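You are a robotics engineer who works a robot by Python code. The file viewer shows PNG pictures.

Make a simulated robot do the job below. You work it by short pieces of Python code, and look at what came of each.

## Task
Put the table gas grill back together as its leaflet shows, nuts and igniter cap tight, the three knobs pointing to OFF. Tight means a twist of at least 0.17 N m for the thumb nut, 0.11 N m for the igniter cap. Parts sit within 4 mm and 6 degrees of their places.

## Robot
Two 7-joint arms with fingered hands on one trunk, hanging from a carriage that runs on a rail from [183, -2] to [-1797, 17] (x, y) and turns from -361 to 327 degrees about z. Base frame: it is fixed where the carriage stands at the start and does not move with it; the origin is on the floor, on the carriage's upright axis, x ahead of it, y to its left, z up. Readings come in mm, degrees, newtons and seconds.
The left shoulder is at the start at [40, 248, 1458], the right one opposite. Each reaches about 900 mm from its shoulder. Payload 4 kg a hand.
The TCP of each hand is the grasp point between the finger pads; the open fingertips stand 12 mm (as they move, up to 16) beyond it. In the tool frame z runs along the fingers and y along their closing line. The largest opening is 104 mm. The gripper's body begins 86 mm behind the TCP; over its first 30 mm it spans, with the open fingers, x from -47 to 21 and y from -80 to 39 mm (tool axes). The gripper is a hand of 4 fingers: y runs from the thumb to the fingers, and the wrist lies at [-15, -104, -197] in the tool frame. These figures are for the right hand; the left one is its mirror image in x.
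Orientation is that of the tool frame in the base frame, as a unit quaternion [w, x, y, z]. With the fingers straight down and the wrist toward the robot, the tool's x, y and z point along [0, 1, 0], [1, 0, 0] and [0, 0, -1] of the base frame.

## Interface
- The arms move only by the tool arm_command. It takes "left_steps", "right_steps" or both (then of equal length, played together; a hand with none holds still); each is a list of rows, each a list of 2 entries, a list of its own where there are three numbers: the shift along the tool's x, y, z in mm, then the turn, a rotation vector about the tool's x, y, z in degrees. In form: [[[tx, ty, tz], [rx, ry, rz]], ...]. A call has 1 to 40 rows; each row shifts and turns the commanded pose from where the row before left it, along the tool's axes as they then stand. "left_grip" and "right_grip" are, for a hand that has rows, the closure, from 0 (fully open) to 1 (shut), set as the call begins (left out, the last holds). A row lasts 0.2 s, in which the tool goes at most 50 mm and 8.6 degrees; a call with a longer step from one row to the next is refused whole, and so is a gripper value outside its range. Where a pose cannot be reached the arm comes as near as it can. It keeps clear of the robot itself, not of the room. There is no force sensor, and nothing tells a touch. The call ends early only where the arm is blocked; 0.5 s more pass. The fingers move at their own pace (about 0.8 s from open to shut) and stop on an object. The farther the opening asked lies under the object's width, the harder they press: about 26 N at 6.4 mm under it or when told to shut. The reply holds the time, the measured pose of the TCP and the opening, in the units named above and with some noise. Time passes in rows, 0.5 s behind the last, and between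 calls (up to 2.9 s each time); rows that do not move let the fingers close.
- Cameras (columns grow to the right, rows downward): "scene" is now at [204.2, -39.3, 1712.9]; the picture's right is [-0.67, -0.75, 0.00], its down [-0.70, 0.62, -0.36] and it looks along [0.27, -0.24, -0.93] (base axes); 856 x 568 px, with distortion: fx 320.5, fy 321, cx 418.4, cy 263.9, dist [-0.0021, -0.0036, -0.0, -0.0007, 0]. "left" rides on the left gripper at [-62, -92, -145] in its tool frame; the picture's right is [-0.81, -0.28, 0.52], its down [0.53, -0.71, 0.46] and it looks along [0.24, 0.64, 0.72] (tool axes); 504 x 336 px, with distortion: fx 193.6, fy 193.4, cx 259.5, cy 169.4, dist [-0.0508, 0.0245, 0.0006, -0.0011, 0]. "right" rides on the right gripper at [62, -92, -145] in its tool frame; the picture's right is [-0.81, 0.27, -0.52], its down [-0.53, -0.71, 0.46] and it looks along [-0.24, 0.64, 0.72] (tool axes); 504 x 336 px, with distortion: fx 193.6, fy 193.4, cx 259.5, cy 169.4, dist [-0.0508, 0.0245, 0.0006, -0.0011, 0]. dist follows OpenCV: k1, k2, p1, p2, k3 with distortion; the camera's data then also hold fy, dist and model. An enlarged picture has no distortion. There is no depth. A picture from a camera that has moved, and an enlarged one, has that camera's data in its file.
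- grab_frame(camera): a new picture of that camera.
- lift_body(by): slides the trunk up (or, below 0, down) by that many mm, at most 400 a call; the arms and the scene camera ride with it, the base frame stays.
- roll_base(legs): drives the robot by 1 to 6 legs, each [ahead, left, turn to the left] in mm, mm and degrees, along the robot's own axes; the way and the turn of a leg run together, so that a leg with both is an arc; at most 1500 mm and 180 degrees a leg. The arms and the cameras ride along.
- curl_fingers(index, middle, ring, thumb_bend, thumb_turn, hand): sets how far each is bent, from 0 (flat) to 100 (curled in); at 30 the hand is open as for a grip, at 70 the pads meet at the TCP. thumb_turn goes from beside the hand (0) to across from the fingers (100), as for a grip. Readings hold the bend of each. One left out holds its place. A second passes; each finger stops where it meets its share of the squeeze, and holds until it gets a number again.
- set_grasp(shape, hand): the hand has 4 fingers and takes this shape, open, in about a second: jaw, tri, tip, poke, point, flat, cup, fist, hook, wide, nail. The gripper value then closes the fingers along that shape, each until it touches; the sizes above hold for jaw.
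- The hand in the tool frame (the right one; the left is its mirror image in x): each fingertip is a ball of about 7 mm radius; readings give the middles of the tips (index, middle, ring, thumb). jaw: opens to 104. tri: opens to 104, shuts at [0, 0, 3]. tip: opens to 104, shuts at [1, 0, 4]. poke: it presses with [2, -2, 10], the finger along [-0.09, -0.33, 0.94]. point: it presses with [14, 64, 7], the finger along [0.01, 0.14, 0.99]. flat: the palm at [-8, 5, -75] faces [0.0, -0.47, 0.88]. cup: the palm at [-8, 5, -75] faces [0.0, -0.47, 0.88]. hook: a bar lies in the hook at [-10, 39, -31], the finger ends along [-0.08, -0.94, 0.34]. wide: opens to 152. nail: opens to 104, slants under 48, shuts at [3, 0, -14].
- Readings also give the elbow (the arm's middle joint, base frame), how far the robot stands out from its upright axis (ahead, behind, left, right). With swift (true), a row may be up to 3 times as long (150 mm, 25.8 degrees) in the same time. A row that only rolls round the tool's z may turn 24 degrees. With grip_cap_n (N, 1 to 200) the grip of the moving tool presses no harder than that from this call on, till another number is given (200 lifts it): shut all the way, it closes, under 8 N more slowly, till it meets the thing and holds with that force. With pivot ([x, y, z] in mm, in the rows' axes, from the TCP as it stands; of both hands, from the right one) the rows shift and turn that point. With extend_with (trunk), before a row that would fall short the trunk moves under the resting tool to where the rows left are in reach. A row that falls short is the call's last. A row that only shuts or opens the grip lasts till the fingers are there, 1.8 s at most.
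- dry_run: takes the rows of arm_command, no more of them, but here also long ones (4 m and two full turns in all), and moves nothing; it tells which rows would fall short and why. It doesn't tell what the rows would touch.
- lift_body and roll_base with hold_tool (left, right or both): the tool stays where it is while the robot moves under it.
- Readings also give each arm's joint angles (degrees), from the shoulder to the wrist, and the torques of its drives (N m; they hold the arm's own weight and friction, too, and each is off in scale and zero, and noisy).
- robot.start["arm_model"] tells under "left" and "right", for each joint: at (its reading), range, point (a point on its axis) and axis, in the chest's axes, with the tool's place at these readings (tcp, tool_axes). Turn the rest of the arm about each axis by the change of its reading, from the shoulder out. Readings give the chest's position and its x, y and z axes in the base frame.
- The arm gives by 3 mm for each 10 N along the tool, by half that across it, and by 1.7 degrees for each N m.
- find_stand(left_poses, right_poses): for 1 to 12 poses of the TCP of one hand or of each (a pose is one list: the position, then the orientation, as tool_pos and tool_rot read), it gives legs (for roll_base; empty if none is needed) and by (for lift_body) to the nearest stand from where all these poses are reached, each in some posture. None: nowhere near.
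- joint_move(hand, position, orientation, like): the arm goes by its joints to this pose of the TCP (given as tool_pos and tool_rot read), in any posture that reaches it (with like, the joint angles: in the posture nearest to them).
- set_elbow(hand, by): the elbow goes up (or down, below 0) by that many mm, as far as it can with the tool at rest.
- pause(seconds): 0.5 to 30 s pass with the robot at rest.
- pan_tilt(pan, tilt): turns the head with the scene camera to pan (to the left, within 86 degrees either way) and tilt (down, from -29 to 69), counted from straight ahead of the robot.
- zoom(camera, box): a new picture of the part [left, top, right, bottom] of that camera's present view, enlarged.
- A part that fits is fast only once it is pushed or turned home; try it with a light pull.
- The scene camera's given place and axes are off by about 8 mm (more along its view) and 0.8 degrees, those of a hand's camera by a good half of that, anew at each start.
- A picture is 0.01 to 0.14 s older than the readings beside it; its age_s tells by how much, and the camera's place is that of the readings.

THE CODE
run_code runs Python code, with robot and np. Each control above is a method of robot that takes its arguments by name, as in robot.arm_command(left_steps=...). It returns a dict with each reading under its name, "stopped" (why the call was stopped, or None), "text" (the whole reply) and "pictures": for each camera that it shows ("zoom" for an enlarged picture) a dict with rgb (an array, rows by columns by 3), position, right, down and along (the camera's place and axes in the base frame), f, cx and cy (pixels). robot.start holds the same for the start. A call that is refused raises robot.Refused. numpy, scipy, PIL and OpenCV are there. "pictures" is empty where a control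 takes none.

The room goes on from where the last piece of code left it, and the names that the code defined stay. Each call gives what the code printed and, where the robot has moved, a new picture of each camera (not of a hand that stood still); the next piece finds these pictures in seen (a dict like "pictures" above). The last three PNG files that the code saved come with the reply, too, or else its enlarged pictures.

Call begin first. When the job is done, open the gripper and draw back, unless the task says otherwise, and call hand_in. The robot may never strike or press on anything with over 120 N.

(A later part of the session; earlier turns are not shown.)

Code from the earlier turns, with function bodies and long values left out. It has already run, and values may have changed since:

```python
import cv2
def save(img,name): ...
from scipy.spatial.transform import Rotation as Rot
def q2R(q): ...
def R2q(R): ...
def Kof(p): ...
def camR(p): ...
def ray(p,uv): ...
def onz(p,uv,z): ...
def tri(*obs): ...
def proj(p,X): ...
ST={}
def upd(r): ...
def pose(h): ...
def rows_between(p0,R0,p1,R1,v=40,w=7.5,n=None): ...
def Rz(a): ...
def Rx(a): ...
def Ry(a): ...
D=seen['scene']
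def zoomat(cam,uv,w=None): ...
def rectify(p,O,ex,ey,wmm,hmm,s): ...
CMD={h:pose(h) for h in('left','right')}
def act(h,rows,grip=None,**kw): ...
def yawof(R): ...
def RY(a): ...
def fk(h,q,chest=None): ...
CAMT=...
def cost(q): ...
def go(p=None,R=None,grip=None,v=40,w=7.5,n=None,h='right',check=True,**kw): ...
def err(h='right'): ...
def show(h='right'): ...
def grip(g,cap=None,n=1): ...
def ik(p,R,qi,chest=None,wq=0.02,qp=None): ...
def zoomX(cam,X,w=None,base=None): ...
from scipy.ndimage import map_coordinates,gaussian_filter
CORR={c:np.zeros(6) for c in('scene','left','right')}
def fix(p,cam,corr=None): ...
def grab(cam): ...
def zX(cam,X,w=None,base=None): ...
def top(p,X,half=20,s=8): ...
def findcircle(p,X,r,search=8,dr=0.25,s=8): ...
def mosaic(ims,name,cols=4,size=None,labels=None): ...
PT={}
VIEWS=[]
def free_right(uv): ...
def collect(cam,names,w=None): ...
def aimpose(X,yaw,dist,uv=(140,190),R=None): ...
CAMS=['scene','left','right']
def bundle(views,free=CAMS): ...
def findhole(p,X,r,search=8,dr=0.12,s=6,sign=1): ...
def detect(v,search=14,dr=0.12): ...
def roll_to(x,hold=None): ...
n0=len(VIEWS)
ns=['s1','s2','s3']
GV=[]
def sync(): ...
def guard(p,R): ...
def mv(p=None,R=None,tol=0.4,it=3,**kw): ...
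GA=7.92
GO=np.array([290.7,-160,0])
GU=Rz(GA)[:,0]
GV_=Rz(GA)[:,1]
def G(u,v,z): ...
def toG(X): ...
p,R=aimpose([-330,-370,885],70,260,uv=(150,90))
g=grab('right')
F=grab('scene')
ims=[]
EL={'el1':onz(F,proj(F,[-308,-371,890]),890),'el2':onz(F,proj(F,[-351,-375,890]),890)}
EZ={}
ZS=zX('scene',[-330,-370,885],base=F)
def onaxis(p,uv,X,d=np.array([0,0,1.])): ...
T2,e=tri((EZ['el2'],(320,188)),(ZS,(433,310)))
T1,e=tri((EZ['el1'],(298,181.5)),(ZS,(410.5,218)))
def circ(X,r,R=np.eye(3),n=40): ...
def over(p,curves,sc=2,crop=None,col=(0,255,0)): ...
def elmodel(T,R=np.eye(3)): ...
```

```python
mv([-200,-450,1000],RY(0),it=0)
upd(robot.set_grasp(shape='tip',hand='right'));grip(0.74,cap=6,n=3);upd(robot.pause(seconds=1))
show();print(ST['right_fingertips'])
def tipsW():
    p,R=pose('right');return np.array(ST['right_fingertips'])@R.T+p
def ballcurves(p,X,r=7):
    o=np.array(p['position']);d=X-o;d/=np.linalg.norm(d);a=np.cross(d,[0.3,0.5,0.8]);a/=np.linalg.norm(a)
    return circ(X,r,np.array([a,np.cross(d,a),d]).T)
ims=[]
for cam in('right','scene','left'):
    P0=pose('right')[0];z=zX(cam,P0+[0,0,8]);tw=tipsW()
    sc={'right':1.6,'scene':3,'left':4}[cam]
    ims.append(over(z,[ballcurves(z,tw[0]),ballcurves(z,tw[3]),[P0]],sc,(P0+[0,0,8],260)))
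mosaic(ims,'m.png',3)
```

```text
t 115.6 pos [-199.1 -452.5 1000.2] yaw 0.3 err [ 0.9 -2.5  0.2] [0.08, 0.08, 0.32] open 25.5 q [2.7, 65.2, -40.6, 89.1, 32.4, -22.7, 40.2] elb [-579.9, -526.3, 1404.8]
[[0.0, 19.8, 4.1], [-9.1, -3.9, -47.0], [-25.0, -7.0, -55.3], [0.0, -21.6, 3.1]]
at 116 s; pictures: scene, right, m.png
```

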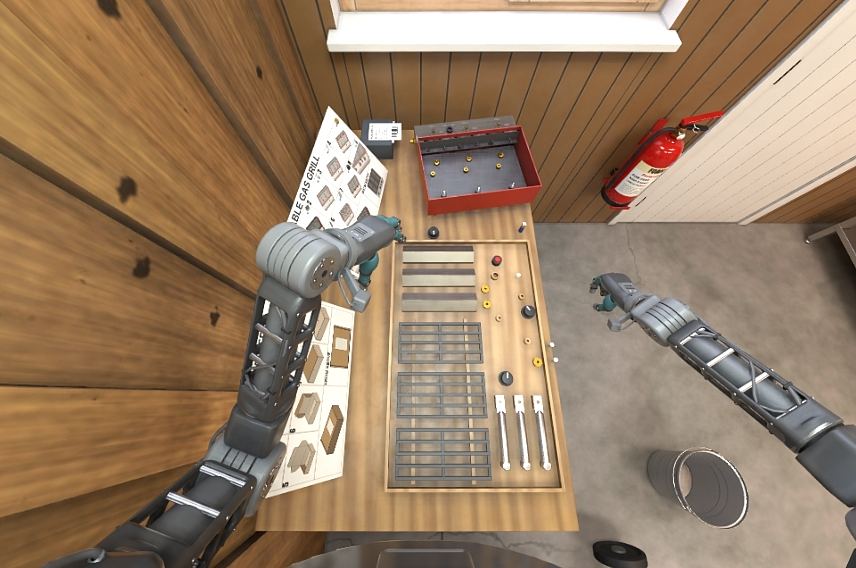

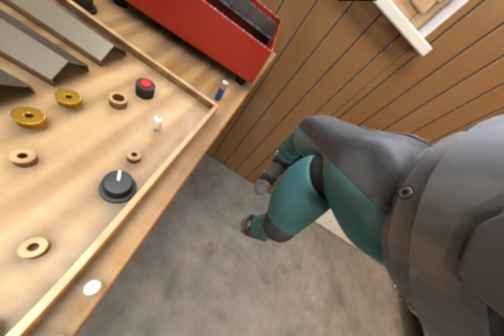

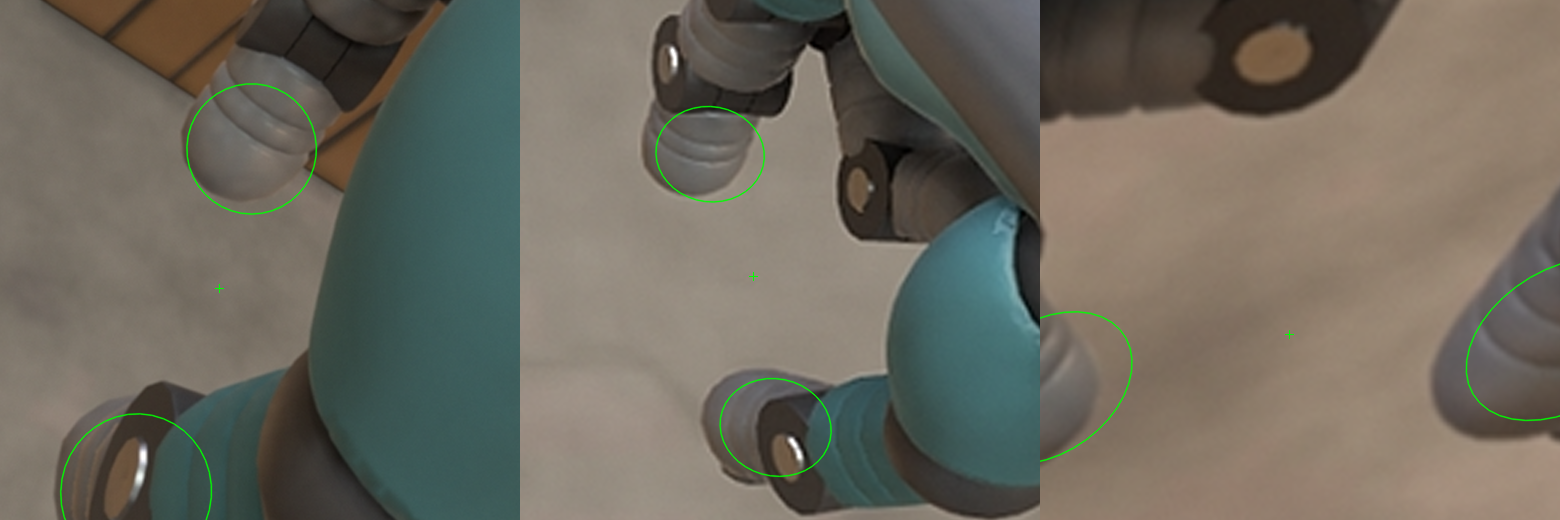

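```python
from scipy.optimize import minimize
def pj(p,X):
    c=(np.atleast_2d(X)-p['position'])@np.array([p['right'],p['down'],p['along']]).T
    return np.c_[p['f']*c[:,0]/c[:,2]+p['cx'],p['f']*c[:,1]/c[:,2]+p['cy']]
def hullpts(p,X,N=120):
    uv=pj(p,X);h=cv2.convexHull(uv.astype(np.float32),returnPoints=False)[:,0];P=uv[h];P=np.r_[P,P[:1]]
    d=np.r_[0,np.cumsum(np.linalg.norm(np.diff(P,axis=0),axis=1))];t=np.linspace(0,d[-1],N,endpoint=False)
    Q=np.c_[np.interp(t,d,P[:,0]),np.interp(t,d,P[:,1])];T=np.roll(Q,-1,0)-np.roll(Q,1,0);T/=np.linalg.norm(T,axis=1)[:,None]
    n=np.c_[T[:,1],-T[:,0]];n*=np.sign(((Q-Q.mean(0))*n).sum(1))[:,None];return Q,n
CH={'white':lambda a:a[...,2]*1.0,'dark':lambda a:-a.mean(-1),'yellow':lambda a:(a[...,0]+a[...,1])/2-a[...,2],'blue':lambda a:a[...,2]-a[...,0],'any':None}
def gradmaps(p,ch,sig):
    a=p['rgb'].astype(float)
    if CH[ch] is None:
        g=np.stack([gaussian_filter(a[...,k],sig) for k in range(3)]);return np.gradient(g,axis=2),np.gradient(g,axis=1)
    g=gaussian_filter(CH[ch](a),sig);gy,gx=np.gradient(g);return gx,gy
def edgescore(gm,Q,n):
    gx,gy=gm;c=[Q[:,1],Q[:,0]]
    if gx.ndim==3:
        v=np.sqrt(sum((map_coordinates(gx[k],c,order=1)*n[:,0]+map_coordinates(gy[k],c,order=1)*n[:,1])**2 for k in range(3)));return (v**.5).mean()
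    v=-(map_coordinates(gx,c,order=1)*n[:,0]+map_coordinates(gy,c,order=1)*n[:,1])
    return (np.where(v>0,1,-.3)*np.abs(v)**.5).mean()
def fitsil(ps,model,x0,ch='white',search=4,step=None,prior=None):
    x=np.array(x0,float)
    for sig in(3,1.2):
        gms=[gradmaps(p,ch,sig) for p in ps]
        def f(x):
            s=0
            for X in model(x):
                s+=sum(edgescore(gm,*hullpts(p,X)) for p,gm in zip(ps,gms))
            return -s+(prior(x) if prior else 0)
        if sig==3 and search:
            a=np.arange(-search,search+.01,max(.7,search/9));c=[x+np.r_[i,j,np.zeros(len(x)-2)] for i in a for j in a];x=min(c,key=f)
        st=np.ones(len(x))*.5 if step is None else np.array(step,float)
        x=minimize(f,x,method='Nelder-Mead',options=dict(initial_simplex=np.r_[[x],x+np.diag(st)],xatol=.02,fatol=1e-4)).x
    return x,-f(x)
def cyl(T,r,h,R=np.eye(3)): return np.r_[circ(T,r,R),circ(np.array(T)-h*R[:,2],r,R)]
def overs(p,Xs,X,sc=2,half=250,extra=[]):
    im=over(p,extra,sc,col=(255,0,255))
    for M in Xs:
        Q,n=hullpts(p,M,80)
        for q in (Q+.5)*sc-.5: cv2.circle(im,(int(q[0]*16),int(q[1]*16)),12,(0,255,0),-1,cv2.LINE_AA,4)
    c=pj(p,X)[0]*sc;return cv2.getRectSubPix(im,(2*half,2*half),(float(round(c[0]))-.5,float(round(c[1]))-.5))
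mv([-220,-330,1000],RY(0),it=0)
roll_to(-520);sync()
F=grab('scene');E0=onz(F,proj(F,[-102,-297,893]),893)
mv([-105,-325,935],RY(0));show()
zr=zX('right',E0);zs=zX('scene',E0)
x,s=fitsil([zs],lambda x:[cyl([x[0],x[1],894],6,19.5)],E0[:2],search=8);print(x,s)
x,s=fitsil([zr,zs],lambda x:[cyl(x,6,19.5)],np.r_[x,894],search=3);print(x,s);E0=x
mosaic([overs(zr,[cyl(x,6,19.5)],x,2),overs(zs,[cyl(x,6,19.5)],x,5)],'m.png')
```

```text
base [-520.     6.  1560.1] hd -0.47 [526.0, 94.0, 337.0, 583.0]
t 122.0 pos [-105.1 -323.8  934.5] yaw -0.3 err [-0.1  1.2 -0.5] [0.0, 0.16, -0.32] open 25.6 q [-5.5, 46.0, -35.6, 91.7, 4.5, -32.6, 51.6] elb [-481.3, -462.9, 1316.6]
[ -94.  -296.3] 5.020971495756194
[ -94.8 -295.   899.6] 7.038385400750999
at 122 s; pictures: scene, right, left, m.png
```

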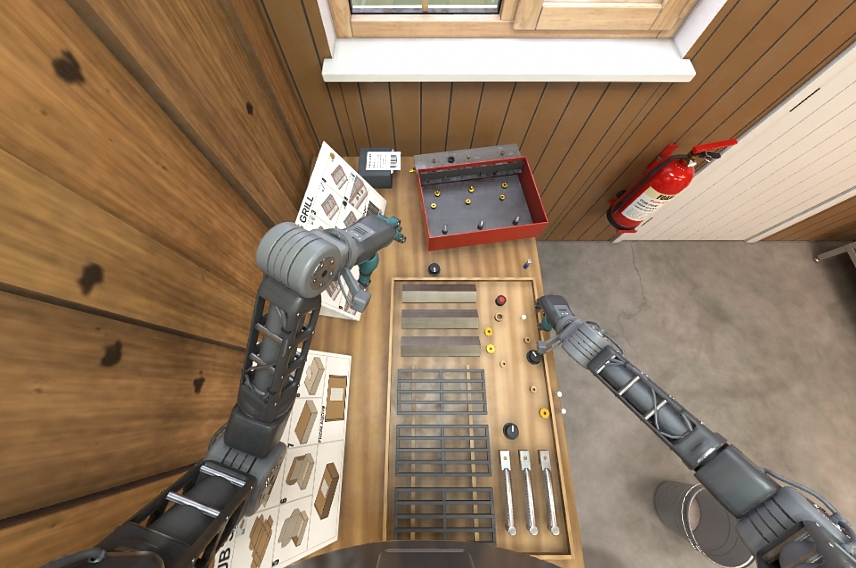

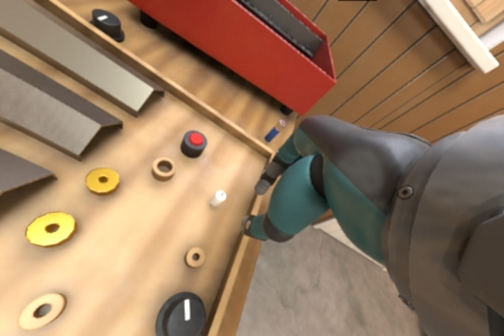

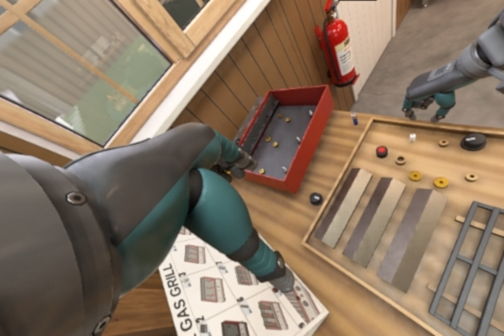

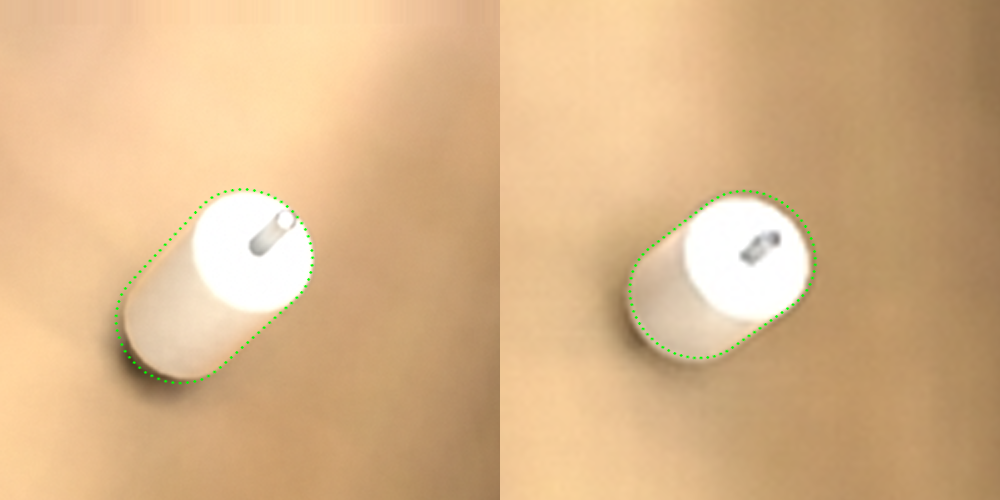

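```python
ims=[]
for n,r0 in[('ring0',11.7),('ring1',8.5),('nut1',12.5)]:
    z=zX('right',PT[n]);P,r_,_,_=findhole(z,PT[n],{'ring0':7.7}.get(n,3.5),4,.04)
    x,s=fitsil([z],lambda x:[cyl(P,x[0],x[1])],[r0,11],ch='any',search=0,step=[.5,1.5]);print(n,P-PT[n],x,P[2]-x[1]);ims.append(overs(z,[cyl(P,*x)],P,1.5,200))
zl=zX('left',E0)
x,s=fitsil([zl],lambda x:[cyl([x[0],x[1],896],6,19.5)],E0[:2],search=6);print('left',x)
ims.append(overs(zl,[cyl([*x,896],6,19.5)],[*x,896],4,200))
x,s=fitsil([zr],lambda x:[cyl([x[0],x[1],896],6,19.5)],E0[:2],search=6);print('right',x)
ims.append(overs(zr,[cyl([*x,896],6,19.5)],[*x,896],2,200))
x,s=fitsil([zs],lambda x:[cyl([x[0],x[1],896],6,19.5)],E0[:2],search=6);print('scene',x)
z=zX('scene',PT['ring1']);print('scene ring1',findhole(z,PT['ring1'],3.5,4,.04)[0]-PT['ring1'])
z=zX('left',PT['ring1']);print('left ring1',findhole(z,PT['ring1'],3.5,4,.04)[0]-PT['ring1'])
mosaic(ims,'m.png',3)
```

```text
ring0 [ 2.  -0.2  0. ] [11.5 15.1] 865.5292739755237
ring1 [ 2.1 -0.2  0. ] [ 8.8 12.2] 865.946020017651
nut1 [ 2.2 -0.2  0. ] [12.4 11.8] 868.565418457545
left [ -93.5 -293.8]
right [ -92.5 -295.9]
scene [ -94.5 -295.7]
scene ring1 [-0.4  0.1  0. ]
left ring1 [0.6 1.4 0. ]
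at 122 s; pictures: m.png
```

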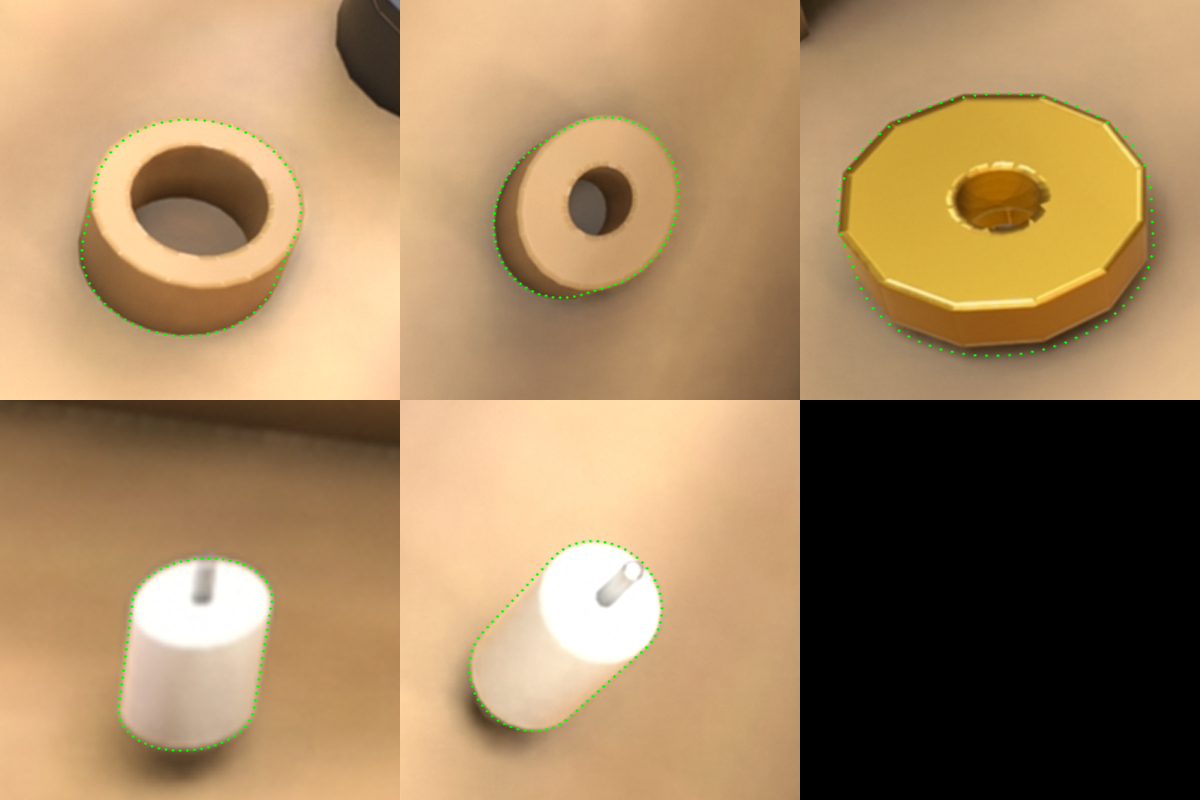

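```python
PC=np.array([0.8,0,3.5])
def see_el(X,ztop,search=4):
    zr=zX('right',X-[0,0,8])
    x,s=fitsil([zr],lambda x:[cyl([x[0],x[1],ztop],5.9,19.5)],X[:2],search=search)
    return np.r_[x,ztop],s,zr
def tipc(z): 
    tw=tipsW();return [ballcurves(z,tw[0]),ballcurves(z,tw[3])]
E0=np.array([-92.5,-295.9,896]);R=RY(0);ims=[]
for h in(22,0):
    tgt=E0+[0,0,-6+h]-R@PC
    mv(tgt,R,v=8);upd(robot.pause(seconds=.5));show()
    E0,s,zr=see_el(E0,896);p,Rm=pose('right');print(E0,s,'in tool',Rm.T@(E0-p),ST['right_fingertips'][0],ST['right_fingertips'][3])
    ims.append(overs(zr,[cyl(E0,5.9,19.5)],E0-[0,0,8],1.5,250,tipc(zr)))
zs=zX('scene',E0);ims.append(overs(zs,[],E0,3,250))
mosaic(ims,'m.png',3)
```

```text
t 125.4 pos [ -91.9 -297.   913.1] yaw -0.2 err [ 0.6 -0.3 -2.4] [0.08, 0.08, -0.16] open 25.6 q [-2.5, 39.9, -36.9, 86.6, 1.8, -32.9, 50.4] elb [-466.7, -439.1, 1296.5]
[ -93.1 -295.2  896. ] 0.5629458901419278 in tool [ 1.8 -1.1 17.1] [0.0, 19.8, 4.1] [0.0, -21.6, 3.1]
t 128.3 pos [ -92.  -296.   893.5] yaw 0.0 err [ 1.1 -0.   0. ] [0.24, 0.24, 0.0] open 25.6 q [-1.3, 37.5, -37.6, 81.4, 1.1, -29.6, 49.7] elb [-463.5, -426.9, 1288.0]
[ -96.1 -291.4  896. ] 0.5268112828775448 in tool [ 4.7 -4.1 -2.5] [0.0, 19.8, 4.1] [0.0, -21.6, 3.1]
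at 128 s; pictures: scene, right, m.png
```

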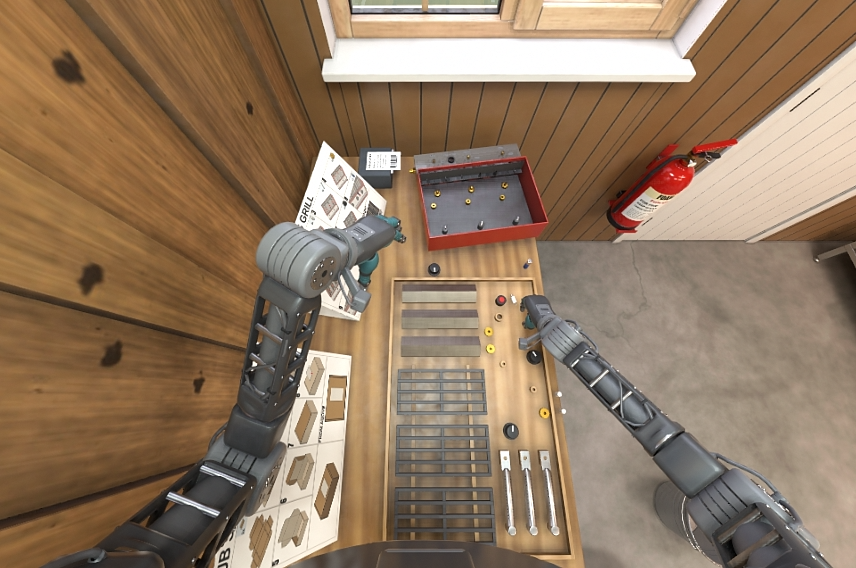

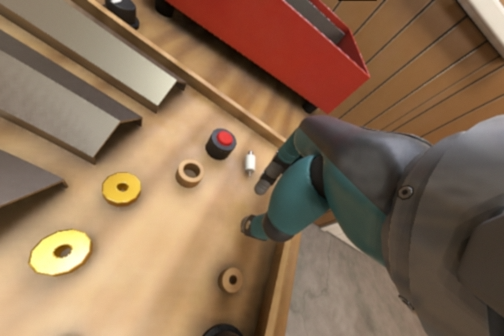

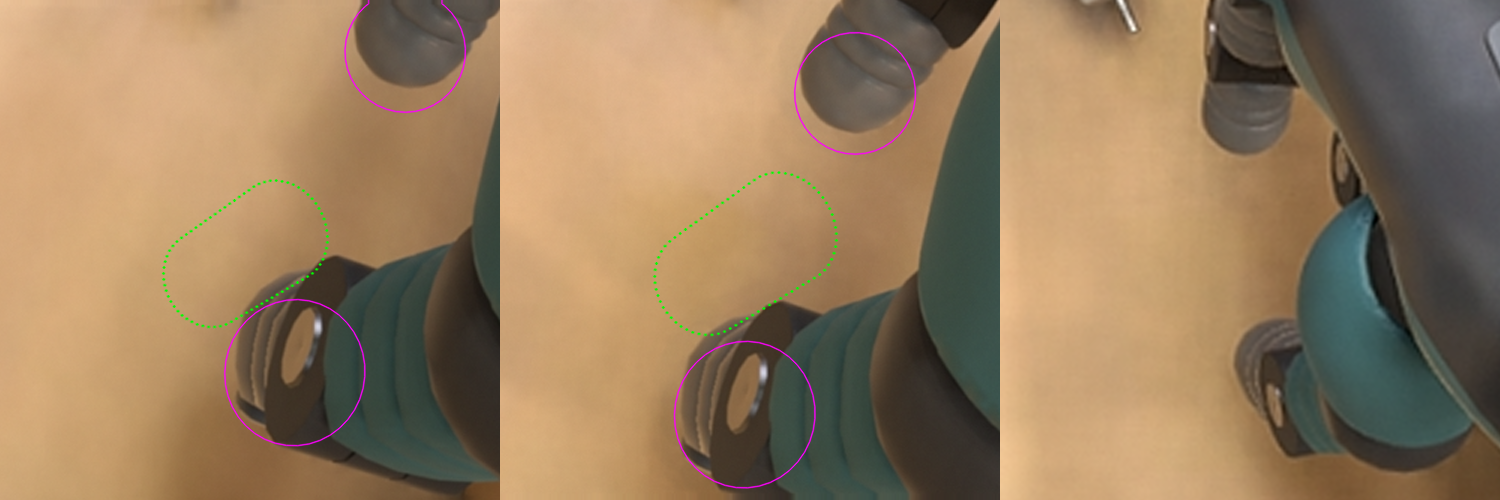

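```python
def rel():
    b=robot.grab_frame(camera='right')['pictures']['right'];p,R=pose('right')
    return R.T@(np.array(b['position'])-p),b
def probe(tag):
    rl,b=rel();bb=fix(b,'right');z=zX('right',PT['ring0'],base=bb);P=findhole(z,PT['ring0'],7.7,5,.03)[0]
    pf=fk('right',ST['right_joint angles'])[0]
    print(tag,ST['time'],'tool',np.array(ST['right_tool_pos']),'cam-in-tool',rl,'campos',np.array(b['position']),'ring',(P-PT['ring0'])[:2],'fk-tool',pf-ST['right_tool_pos'],'chest',np.array(ST['chest position']))
probe('now')
go(CMD['right'][0]+[0,0,50],v=10);probe('up')
for i in range(3): upd(robot.pause(seconds=.5));probe('pause')
for d in([-12,-28,19],[12,28,-19],[1,0,0],[1,0,0],[1,0,0],[-1,0,0],[-1,0,0],[-1,0,0]):
    go(CMD['right'][0]+d,v=8);probe(str(d))
    upd(robot.pause(seconds=.5));probe('  pause')
Z=zX('scene',[-60,-270,875]);save(Z['rgb'],'a.png')
```

```text
now 128.3 tool [ -92.  -296.   893.5] cam-in-tool [  62.1  -91.  -145.9] campos [-182.4 -234.5 1040. ] ring [2.5 0.2] fk-tool [ 0.8 -0.8  0.9] chest [-517.8    5.2 1560.6]
up 129.7 tool [ -93.7 -295.8  942.5] cam-in-tool [  61.6  -89.  -144.8] campos [-182.1 -234.8 1087.9] ring [ 1.3 -0.3] fk-tool [ 2.2 -0.7  1.6] chest [-517.8    5.1 1560.9]
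pause 130.2 tool [ -93.5 -296.   942.3] cam-in-tool [  61.6  -89.1 -144.8] campos [-182.  -235.  1087.7] ring [ 1.3 -0.3] fk-tool [ 1.8 -1.1  1.3] chest [-517.8    5.2 1561. ]
pause 130.7 tool [ -93.4 -296.   942.3] cam-in-tool [  61.6  -89.1 -144.8] campos [-181.9 -235.  1087.7] ring [ 1.3 -0.3] fk-tool [ 1.7 -1.1  1.3] chest [-517.8    5.2 1561. ]
pause 131.2 tool [ -93.4 -296.   942.3] cam-in-tool [  61.6  -89.1 -144.8] campos [-181.9 -235.  1087.7] ring [ 1.3 -0.3] fk-tool [ 1.7 -1.1  1.3] chest [-517.8    5.2 1561. ]
[-12, -28, 19] 132.6 tool [-102.3 -325.   963.9] cam-in-tool [  63.7  -92.4 -142.9] campos [-194.3 -262.2 1107.5] ring [-0.3  0.7] fk-tool [ 0.1  0.9 -0.9] chest [-517.8    5.1 1560.9]
  pause 133.1 tool [-102.2 -324.7  963.7] cam-in-tool [  63.7  -92.3 -142.9] campos [-194.1 -261.9 1107.3] ring [-0.3  0.7] fk-tool [-0.2  0.  -1.2] chest [-517.8    5.2 1561. ]
[12, 28, -19] 134.5 tool [ -91.9 -296.3  943.8] cam-in-tool [  62.9  -90.7 -144.9] campos [-182.  -234.  1089.3] ring [1.3 0.4] fk-tool [ 0.1 -0.8  0.3] chest [-517.8    5.1 1561. ]
  pause 135.0 tool [ -91.9 -296.   943.8] cam-in-tool [  62.8  -90.7 -144.9] campos [-182.  -233.8 1089.3] ring [1.5 0.3] fk-tool [ 0.3 -0.5  0.4] chest [-517.8    5.2 1561. ]
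[1, 0, 0] 135.4 tool [ -90.3 -297.8  944.2] cam-in-tool [  64.2  -91.7 -144.3] campos [-181.4 -234.2 1089.2] ring [0.8 0.2] fk-tool [0.5 1.7 0.6] chest [-517.8    5.2 1561. ]
  pause 135.9 tool [ -90.  -297.8  944.2] cam-in-tool [  64.2  -91.8 -144.3] campos [-181.2 -234.2 1089.2] ring [0.7 0.3] fk-tool [0.2 1.6 0.2] chest [-517.8    5.2 1561. ]
[1, 0, 0] 136.5 tool [ -89.4 -296.2  944.2] cam-in-tool [  62.4  -90.7 -144.6] campos [-179.7 -234.7 1089.4] ring [ 0.8 -0.1] fk-tool [0.3 0.4 0.2] chest [-517.8    5.2 1561. ]
  pause 137.0 tool [ -89.5 -296.1  944.2] cam-in-tool [  62.1  -90.9 -144.6] campos [-179.8 -234.6 1089.4] ring [ 0.8 -0.1] fk-tool [0.4 0.3 0.2] chest [-517.8    5.2 1561. ]
[1, 0, 0] 137.5 tool [ -88.2 -296.1  942.8] cam-in-tool [  62.6  -91.7 -146.6] campos [-179.5 -234.4 1090.1] ring [0.5 0.2] fk-tool [-0.  -0.5  1.3] chest [-517.8    5.2 1561. ]
  pause 138.0 tool [ -88.3 -296.   942.8] cam-in-tool [  62.3  -91.9 -146.6] campos [-179.6 -234.3 1090.1] ring [0.5 0.2] fk-tool [ 0.  -0.6  1.3] chest [-517.8    5.2 1561. ]
[-1, 0, 0] 138.4 tool [ -89.2 -295.8  941.3] cam-in-tool [  62.2  -91.1 -145.7] campos [-179.7 -234.2 1087.6] ring [1.1 0.2] fk-tool [-0.2 -0.3  1.9] chest [-517.9    5.2 1560.9]
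  pause 138.9 tool [ -89.  -295.8  941.4] cam-in-tool [  62.2  -91.1 -145.6] campos [-179.5 -234.2 1087.6] ring [1.1 0.2] fk-tool [-0.2 -0.3  1.9] chest [-517.8    5.2 1561. ]
[-1, 0, 0] 139.3 tool [ -89.5 -295.4  942.7] cam-in-tool [  62.2  -91.7 -144.9] campos [-180.6 -234.3 1088.5] ring [1.5 0. ] fk-tool [-0.7 -1.5  1.5] chest [-517.9    5.2 1561. ]
  pause 139.8 tool [ -89.5 -295.7  942.6] cam-in-tool [  61.8  -91.7 -145.2] campos [-180.6 -234.5 1088.4] ring [ 1.4 -0.1] fk-tool [-0.6 -1.2  1.6] chest [-517.8    5.2 1561. ]
[-1, 0, 0] 140.3 tool [ -91.8 -296.3  943.2] cam-in-tool [  62.7  -91.  -145. ] campos [-182.  -234.4 1089.1] ring [ 0.9 -0.2] fk-tool [0.1 0.7 0.8] chest [-517.9    5.2 1561. ]
  pause 140.8 tool [ -91.7 -296.4  943.3] cam-in-tool [  62.5  -90.8 -145.2] campos [-181.9 -234.5 1089.1] ring [ 1.  -0.2] fk-tool [ 0.6 -0.4  0.7] chest [-517.8    5.2 1561. ]
at 141 s; pictures: scene, right, a.png
```

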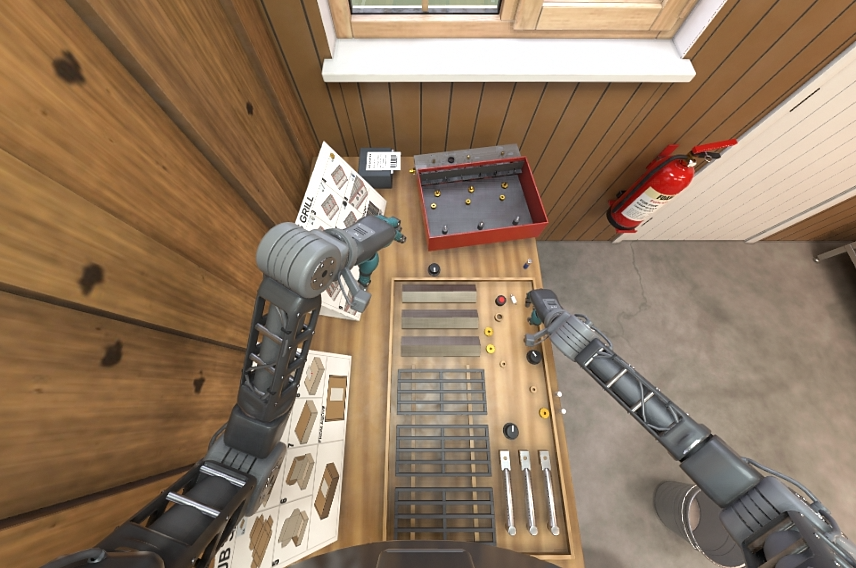

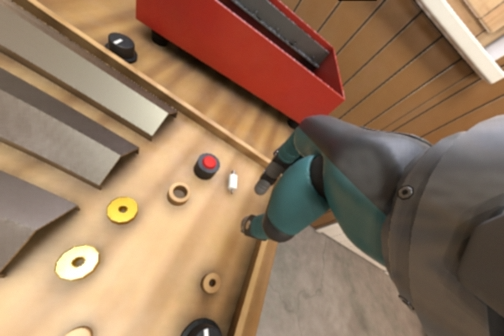

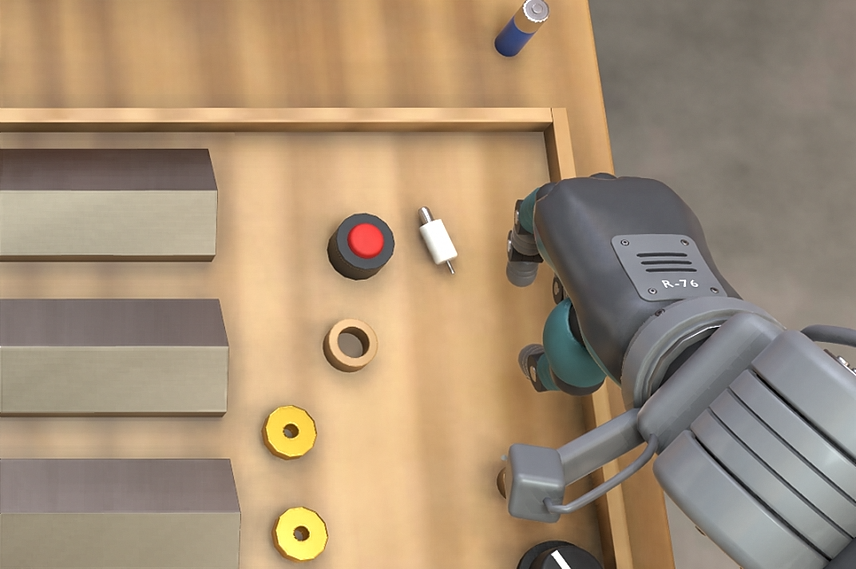

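```python
def mv(p=None,R=None,**kw):
    kw.pop('it',None)
    p=CMD['right'][0] if p is None else np.array(p,float);R=CMD['right'][1] if R is None else R
    guard(p,R);return go(p,R,**kw)
mv([-60,-330,950],RY(20),v=15)
X=onz(Z,(437,243),875);print(X)
zr=zX('right',X);zl=zX('left',X);zs=zX('scene',X)
mosaic([over(zr,[],3,(X,300)),over(zs,[],5,(X,300)),over(zl,[],5,(X,300))],'m.png',3)
```

```text
[ -39.1 -277.4  875. ]
at 142 s; pictures: scene, right, m.png
```

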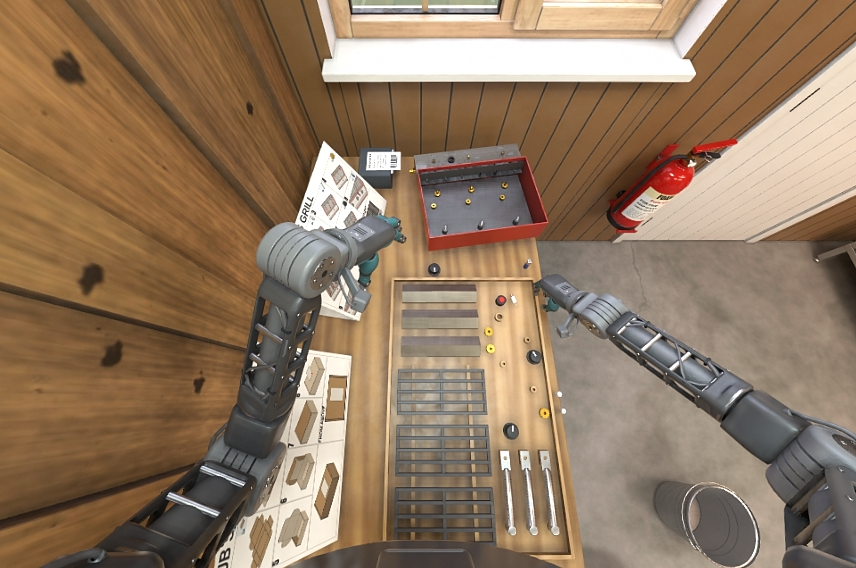

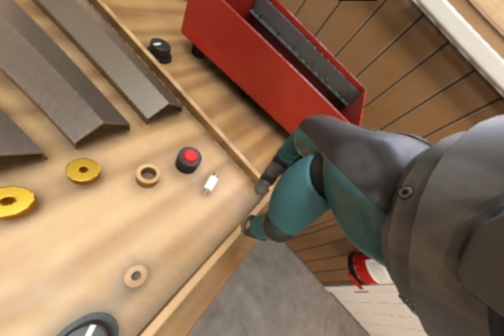

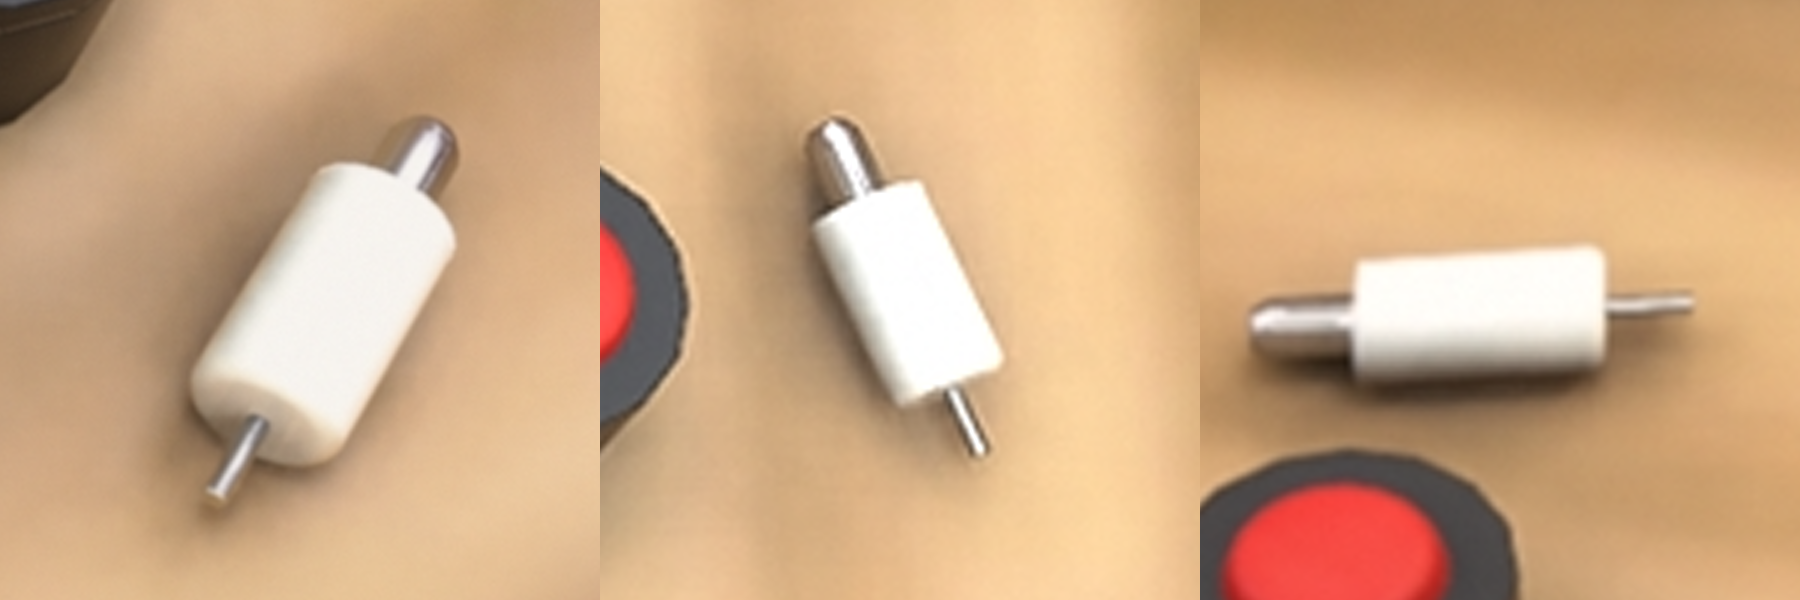

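```python
def frame_z(z):
    z=np.array(z,float);z/=np.linalg.norm(z);a=np.cross([0.1,0.2,1] if abs(z[2])<.9 else [0,1,0],z);a/=np.linalg.norm(a);return np.array([a,np.cross(z,a),z]).T
def lying(x):
    a=np.array([np.cos(np.radians(x[3])),np.sin(np.radians(x[3])),0]);return np.array(x[:3])-a*x[4]/2,frame_z(-a),a
def m_ly(x):
    T,R,a=lying(x);return [cyl(T,x[5],x[4],R)]
for nm,p in(('r',zr),('s',zs),('l',zl)):
    x,s=fitsil([p],lambda x:m_ly([x[0],x[1],875,x[2],x[3],x[4]]),[-39,-277,25,20,6],step=[.5,.5,3,1,.3],search=3);print(nm,x.round(2).tolist(),s)
    T,R,a=lying([x[0],x[1],875,x[2],x[3],x[4]])
    c=pj(p,X)[0];sc={'r':3,'s':5,'l':5}[nm]
    pts={'r':[(433,118),(214,498)],'s':[(828-600,118),(980-600,455)],'l':[(1250-1200,326),(1694-1200,299)]}[nm]
    for q in pts:
        uv=(np.array(q)-300+np.round(c*sc))/sc;P,e=onaxis(p,uv,T,a);print('  ',(P-T)@a,e)
# table height from the battery and tray
zb=zX('right',[68,-335,885]);zbs=zX('scene',[68,-335,885]);zbl=zX('left',[68,-335,885])
mosaic([over(zb,[],2,([68,-335,885],250)),over(zbs,[],3,([68,-335,885],250)),over(zbl,[],4,([68,-335,885],250))],'m.png',3)
print('leaflet2',*tri((D,(276,234)),(F,(263,346))),*tri((D,(358,272)),(F,(352,355))))
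```

```text
r [-36.06, -278.32, 18.92, 14.49, 5.73] 4.273725110039426
   24.293959286771 0.5216908263582138
   -12.249710829785046 0.1663190760503478
s [-37.88, -278.2, 19.0, 18.88, 5.5] 5.397304836292665
   28.136780216822345 0.2561102426853373
   -8.453513178166709 0.5196116077755804
l [-37.52, -276.17, 18.67, 19.78, 5.24] 4.981244895373791
   28.44969224839457 0.7307866496853862
   -7.360282239329291 0.31256351644017927
leaflet2 [-201.4  341.9 1114.2] [5.2 5.2] [-187.6  206.8  804. ] [2.8 2.8]
at 142 s; pictures: m.png
```

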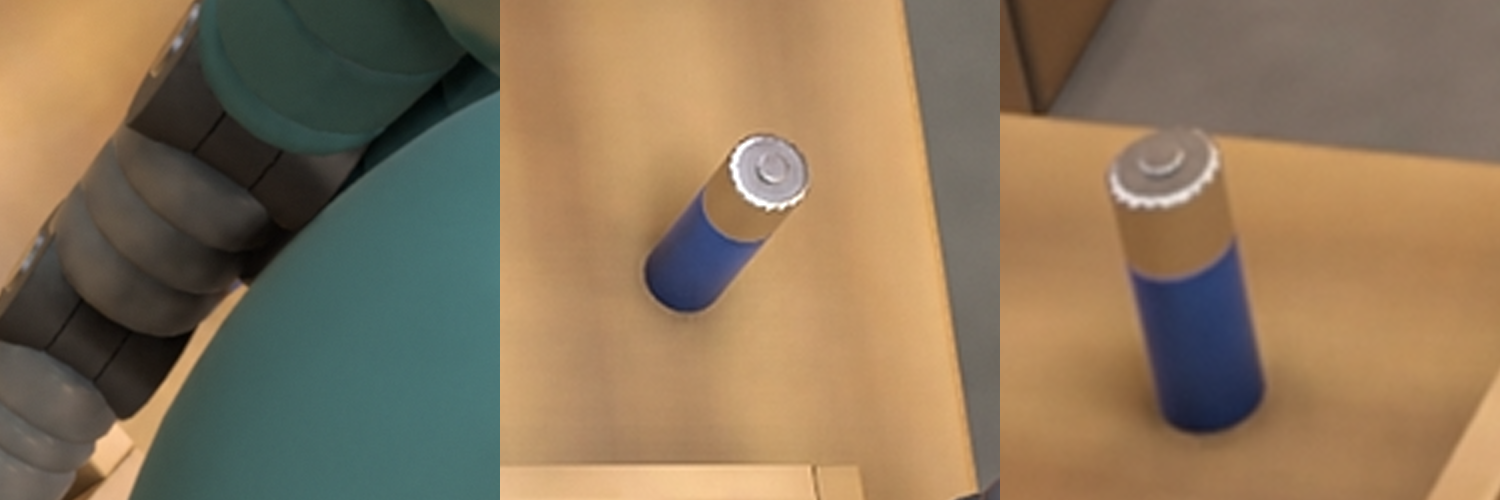

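```python
ims=[]
for n,T in(('el2',T2),('el1',T1)):
    im=over(EZ[n],[],7,(T-[0,0,24],250)).astype(float)
    ims.append(np.clip((im/255)**0.6*300,0,255).astype(np.uint8))
im=over(zr,[],6,([-26,-274,875],250));ims.append(im)
mosaic(ims,'m.png',3)
```

```text
at 142 s; pictures: m.png
```

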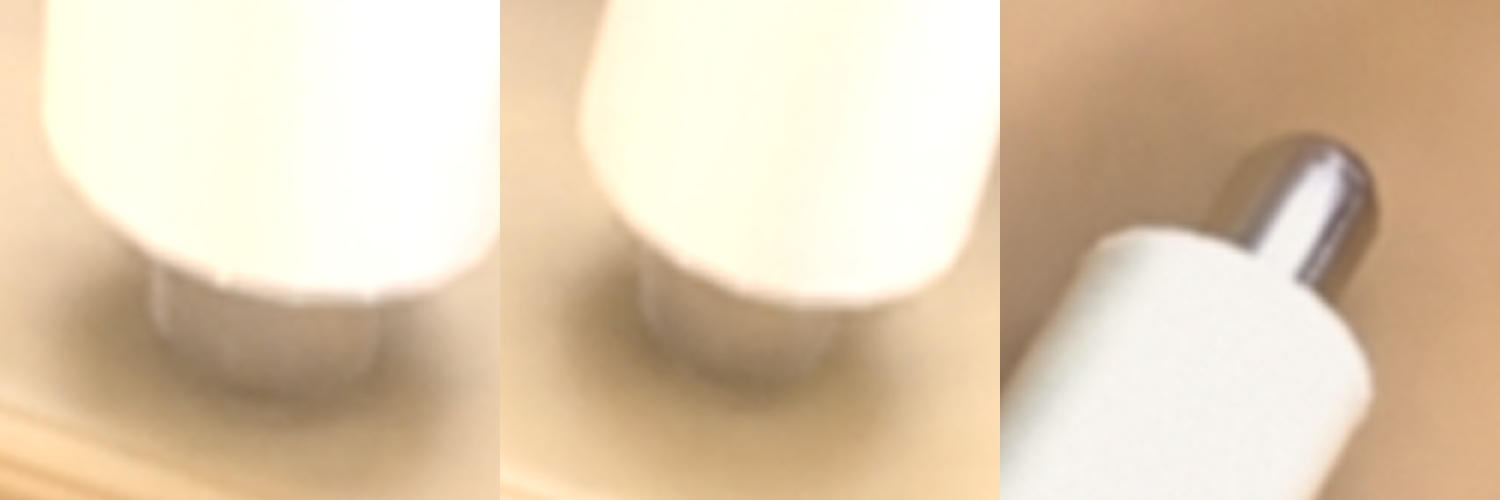

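```python
zs2=zX('scene',[-320,-360,880]);zl2=zX('left',[-320,-360,880])
for T in(T1,T2):
    for nm,p in(('old scene',ZS),('scene',zs2),('old right',EZ['el1'])):
        def mm(x):
            R=Rot.from_rotvec(np.radians([x[2],x[3],0])).as_matrix();return [cyl([x[0],x[1],886.3],5.5,20,R)]
        x,s=fitsil([p],mm,[T[0],T[1],0,0],step=[.5,.5,1,1],search=2,prior=lambda x:0.002*(x[2]**2+x[3]**2));print(nm,x,round(s,1))
p=EZ['el1']
# wall edges seen in the side view (756x504 picture): top outer edge, top inner edge, foot of the wall, table edge
def line_yz(p,uvs,p2,uvs2):
    out=[]
    for q,us in((p,uvs),(p2,uvs2)):
        o,a=ray(q,us[0]);_,b=ray(q,us[1]);n=np.cross(a,b);out.append((n,n@o))
    for x in(-300,-340):
        print('   x',x,np.linalg.solve([out[0][0][1:],out[1][0][1:]],[out[0][1]-out[0][0][0]*x,out[1][1]-out[1][0][0]*x]))
k=1/1.5
print('wall top outer');line_yz(p,[(0*k,30*k),(756*k,348*k)],ZS,[(331,100),(391,480)])
print('wall top inner');line_yz(p,[(80*k,14*k),(756*k,306*k)],ZS,[(319,100),(374,480)])
print('table edge');line_yz(p,[(0*k,316*k),(540*k,504*k)],ZS,[(385,80),(450,500)])
mosaic([over(ZS,[],3,([-320,-355,880],330)),over(zs2,[],3,([-320,-355,880],330))],'m.png')
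```

```text
old scene [-300.4 -367.1    1.3    0.9] 4.5
scene [-300.7 -367.6    1.6   -0.2] 4.5
old right [-299.9 -366.    -1.    -0.7] 4.6
old scene [-341.4 -370.8    1.3    0.7] 4.5
scene [-341.8 -371.3    1.4    0.2] 4.4
old right [-340.7 -369.7   -1.4    0.5] 4.5
wall top outer
   x -300 [-342.7  874.1]
   x -340 [-342.8  875.2]
wall top inner
   x -300 [-335.5  876.3]
   x -340 [-335.2  877. ]
table edge
   x -300 [-376.8  856.4]
   x -340 [-376.6  856.7]
at 142 s; pictures: m.png
```

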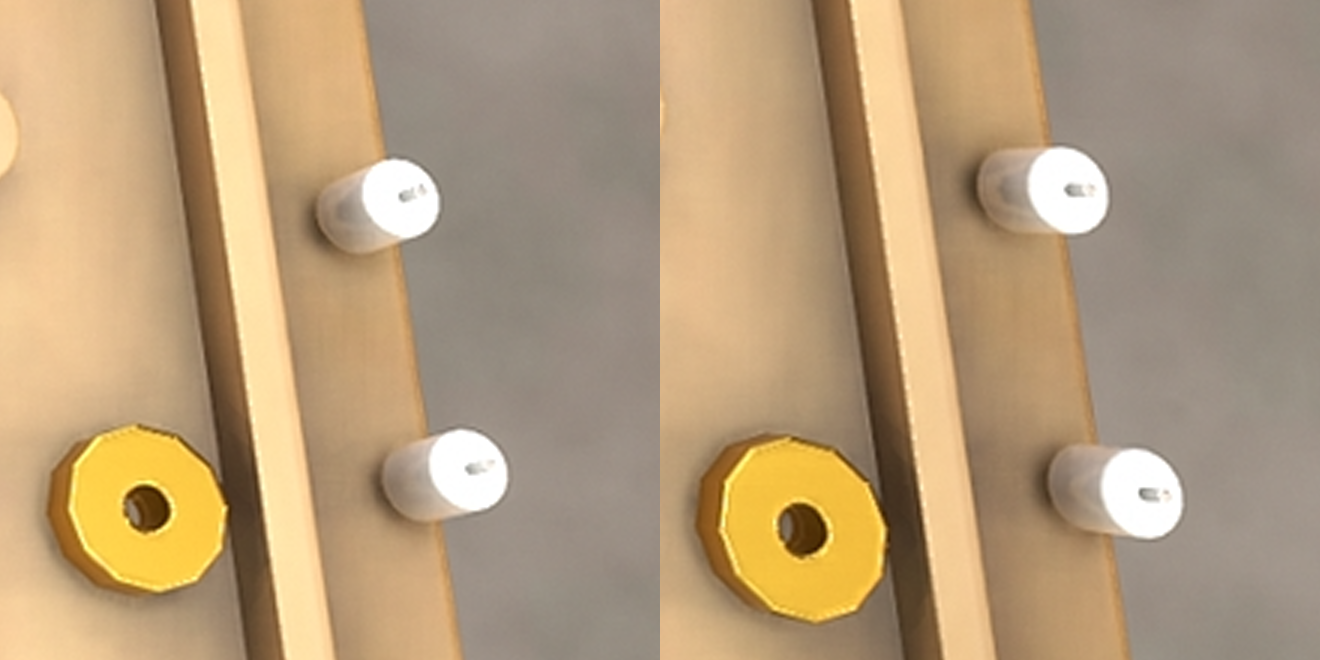

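```python
LOG=[];RELS=[]
def note_pose():
    b=robot.grab_frame(camera='right')['pictures']['right'];p,R=pose('right')
    RELS.append((R.T@(np.array(b['position'])-p),Rot.from_matrix(CAMT['right'][1].T@R.T@camR(b)).as_rotvec()))
    return b
def TC():
    return np.mean([r[0] for r in RELS],0),CAMT['right'][1]@Rot.from_rotvec(np.mean([r[1] for r in RELS],0)).as_matrix()
OFFS=[]
def logoff():
    b=note_pose();t,Rc=TC();p,R=pose('right');pc,Rcmd=CMD['right']
    R2=camR(b)@Rc.T;p2=np.array(b['position'])-R2@t
    e=(p+p2)/2-pc;w=(Rot.from_matrix(R@Rcmd.T).as_rotvec()+Rot.from_matrix(R2@Rcmd.T).as_rotvec())/2
    OFFS.append((e,w));return e
def off(n=5):
    return np.mean([o[0] for o in OFFS[-n:]],0),np.mean([o[1] for o in OFFS[-n:]],0)
def est():
    e,w=off();return CMD['right'][0]+e,Rot.from_rotvec(w).as_matrix()@CMD['right'][1]
def rebase():
    e,w=off(8);CMD['right']=(CMD['right'][0]+e,Rot.from_rotvec(w).as_matrix()@CMD['right'][1])
    OFFS[:]=[(a-e,b-w) for a,b in OFFS]
def mv(p=None,R=None,**kw):
    if len(OFFS)>=3 and p is not None and np.linalg.norm(np.array(p)-CMD['right'][0])>25: rebase()
    p=CMD['right'][0] if p is None else np.array(p,float);R=CMD['right'][1] if R is None else R
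    guard(p,R);r=go(p,R,**kw);e=logoff()
    if np.linalg.norm(e)>3.5: print('  ! tracking error',e,'at',p)
    return r
def mvr(d,**kw): return mv(CMD['right'][0]+np.array(d,float),**kw)
def hcam(p):
    """hand picture with the camera placed by the filtered pose"""
    raw=p.get('raw',p);t,Rc=TC();pe,Re=est();q=dict(raw);q['position']=pe+Re@t;q['right'],q['down'],q['along']=(Re@Rc).T
    return fix(q,'right')
def zH(X,w=None):
    b=hcam(robot.grab_frame(camera='right')['pictures']['right']);return hcam(zoomat('right',proj(b,X),w))
_roll_to=roll_to
def base(x):
    r=_roll_to(x);sync();OFFS.clear();logoff();return r
sync();logoff()
mv([-80,-330,1040],RY(-20))
upd(robot.set_grasp(shape='tri',hand='right'));grip(0.78,cap=10,n=3)
base(-660)
for yw in(-35,-50,-65,-80):
    mv([-341,-370+(yw+80)*.5,1040],RY(yw))
show();print(ST['right_fingertips'],off(),TC()[0],ST['stands out'])
```

```text
base [-662.2    6.2 1560.5] hd -0.37 [526.0, 94.0, 338.0, 572.0]
t 153.2 pos [-339.6 -368.8 1041.8] yaw -80.0 err [1.4 1.2 1.8] [-0.22, -0.13, -0.02] open 21.5 q [-19.2, 34.9, -17.2, 116.3, -10.5, -96.9, 107.2] elb [-686.9, -419.0, 1295.3]
[[9.2, 18.2, 3.2], [-9.7, 19.2, 3.5], [-25.0, -7.0, -55.3], [0.1, -19.2, 2.3]] (array([1.3, 0.2, 1.5]), array([-0.,  0., -0.])) [  62.3  -91.3 -145. ] [526.0, 94.0, 338.0, 506.0]
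at 153 s; pictures: scene, right, left
```

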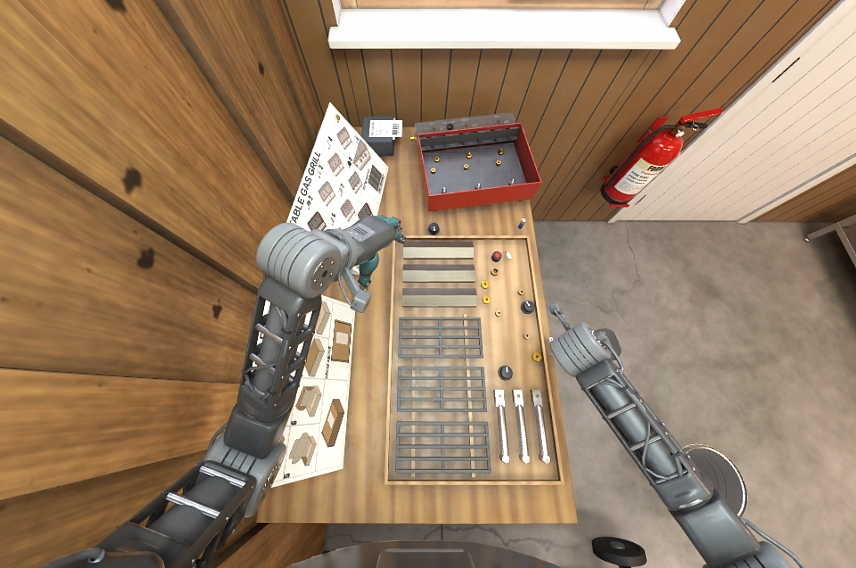

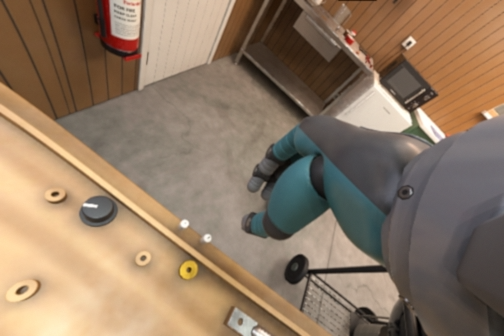

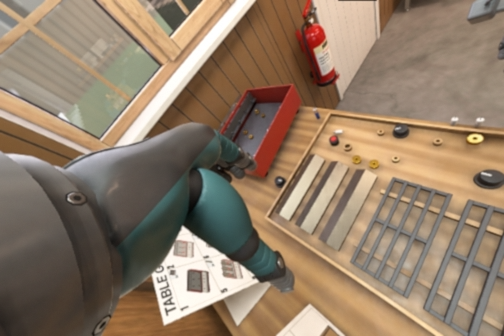

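```python
def see_el(X,ztop,search=4):
    zr=zH(np.array(X)-[0,0,8])
    x,s=fitsil([zr],lambda x:[cyl([x[0],x[1],ztop],5.5,20)],X[:2],search=search)
    return np.r_[x,ztop],s,zr
rebase()
ims=[]
E2,s,zr=see_el(T2,886.3);print(E2,s);ims.append(overs(zr,[cyl(E2,5.5,20)],E2-[0,0,8],3,200))
E1,s,zr=see_el(T1,886.3);print(E1,s);ims.append(overs(zr,[cyl(E1,5.5,20)],E1-[0,0,8],3,200))
for n in('ring3','nut3'):
    z=zH(PT[n]);print(n,findhole(z,PT[n],3.5,5,.04)[0]-PT[n])
print(est()[0],CMD['right'][0])
P0=est()[0];z=zH(P0+[0,0,-3]);pe,Re=est();tw=np.array(ST['right_fingertips'])@Re.T+pe
ims.append(over(z,[ballcurves(z,tw[i]) for i in(0,1,3)]+[[pe+Re@[0.8,1.5,3]]],1.2,(P0,200)))
mosaic(ims,'m.png',3)
```

```text
[-342.6 -371.4  886.3] 3.841054559086292
[-301.4 -367.6  886.3] 3.870490658806262
ring3 [-1.1  0.   0. ]
nut3 [-1.2  0.   0. ]
[-339.7 -369.8 1041.5] [-339.7 -369.8 1041.5]
at 153 s; pictures: m.png
```

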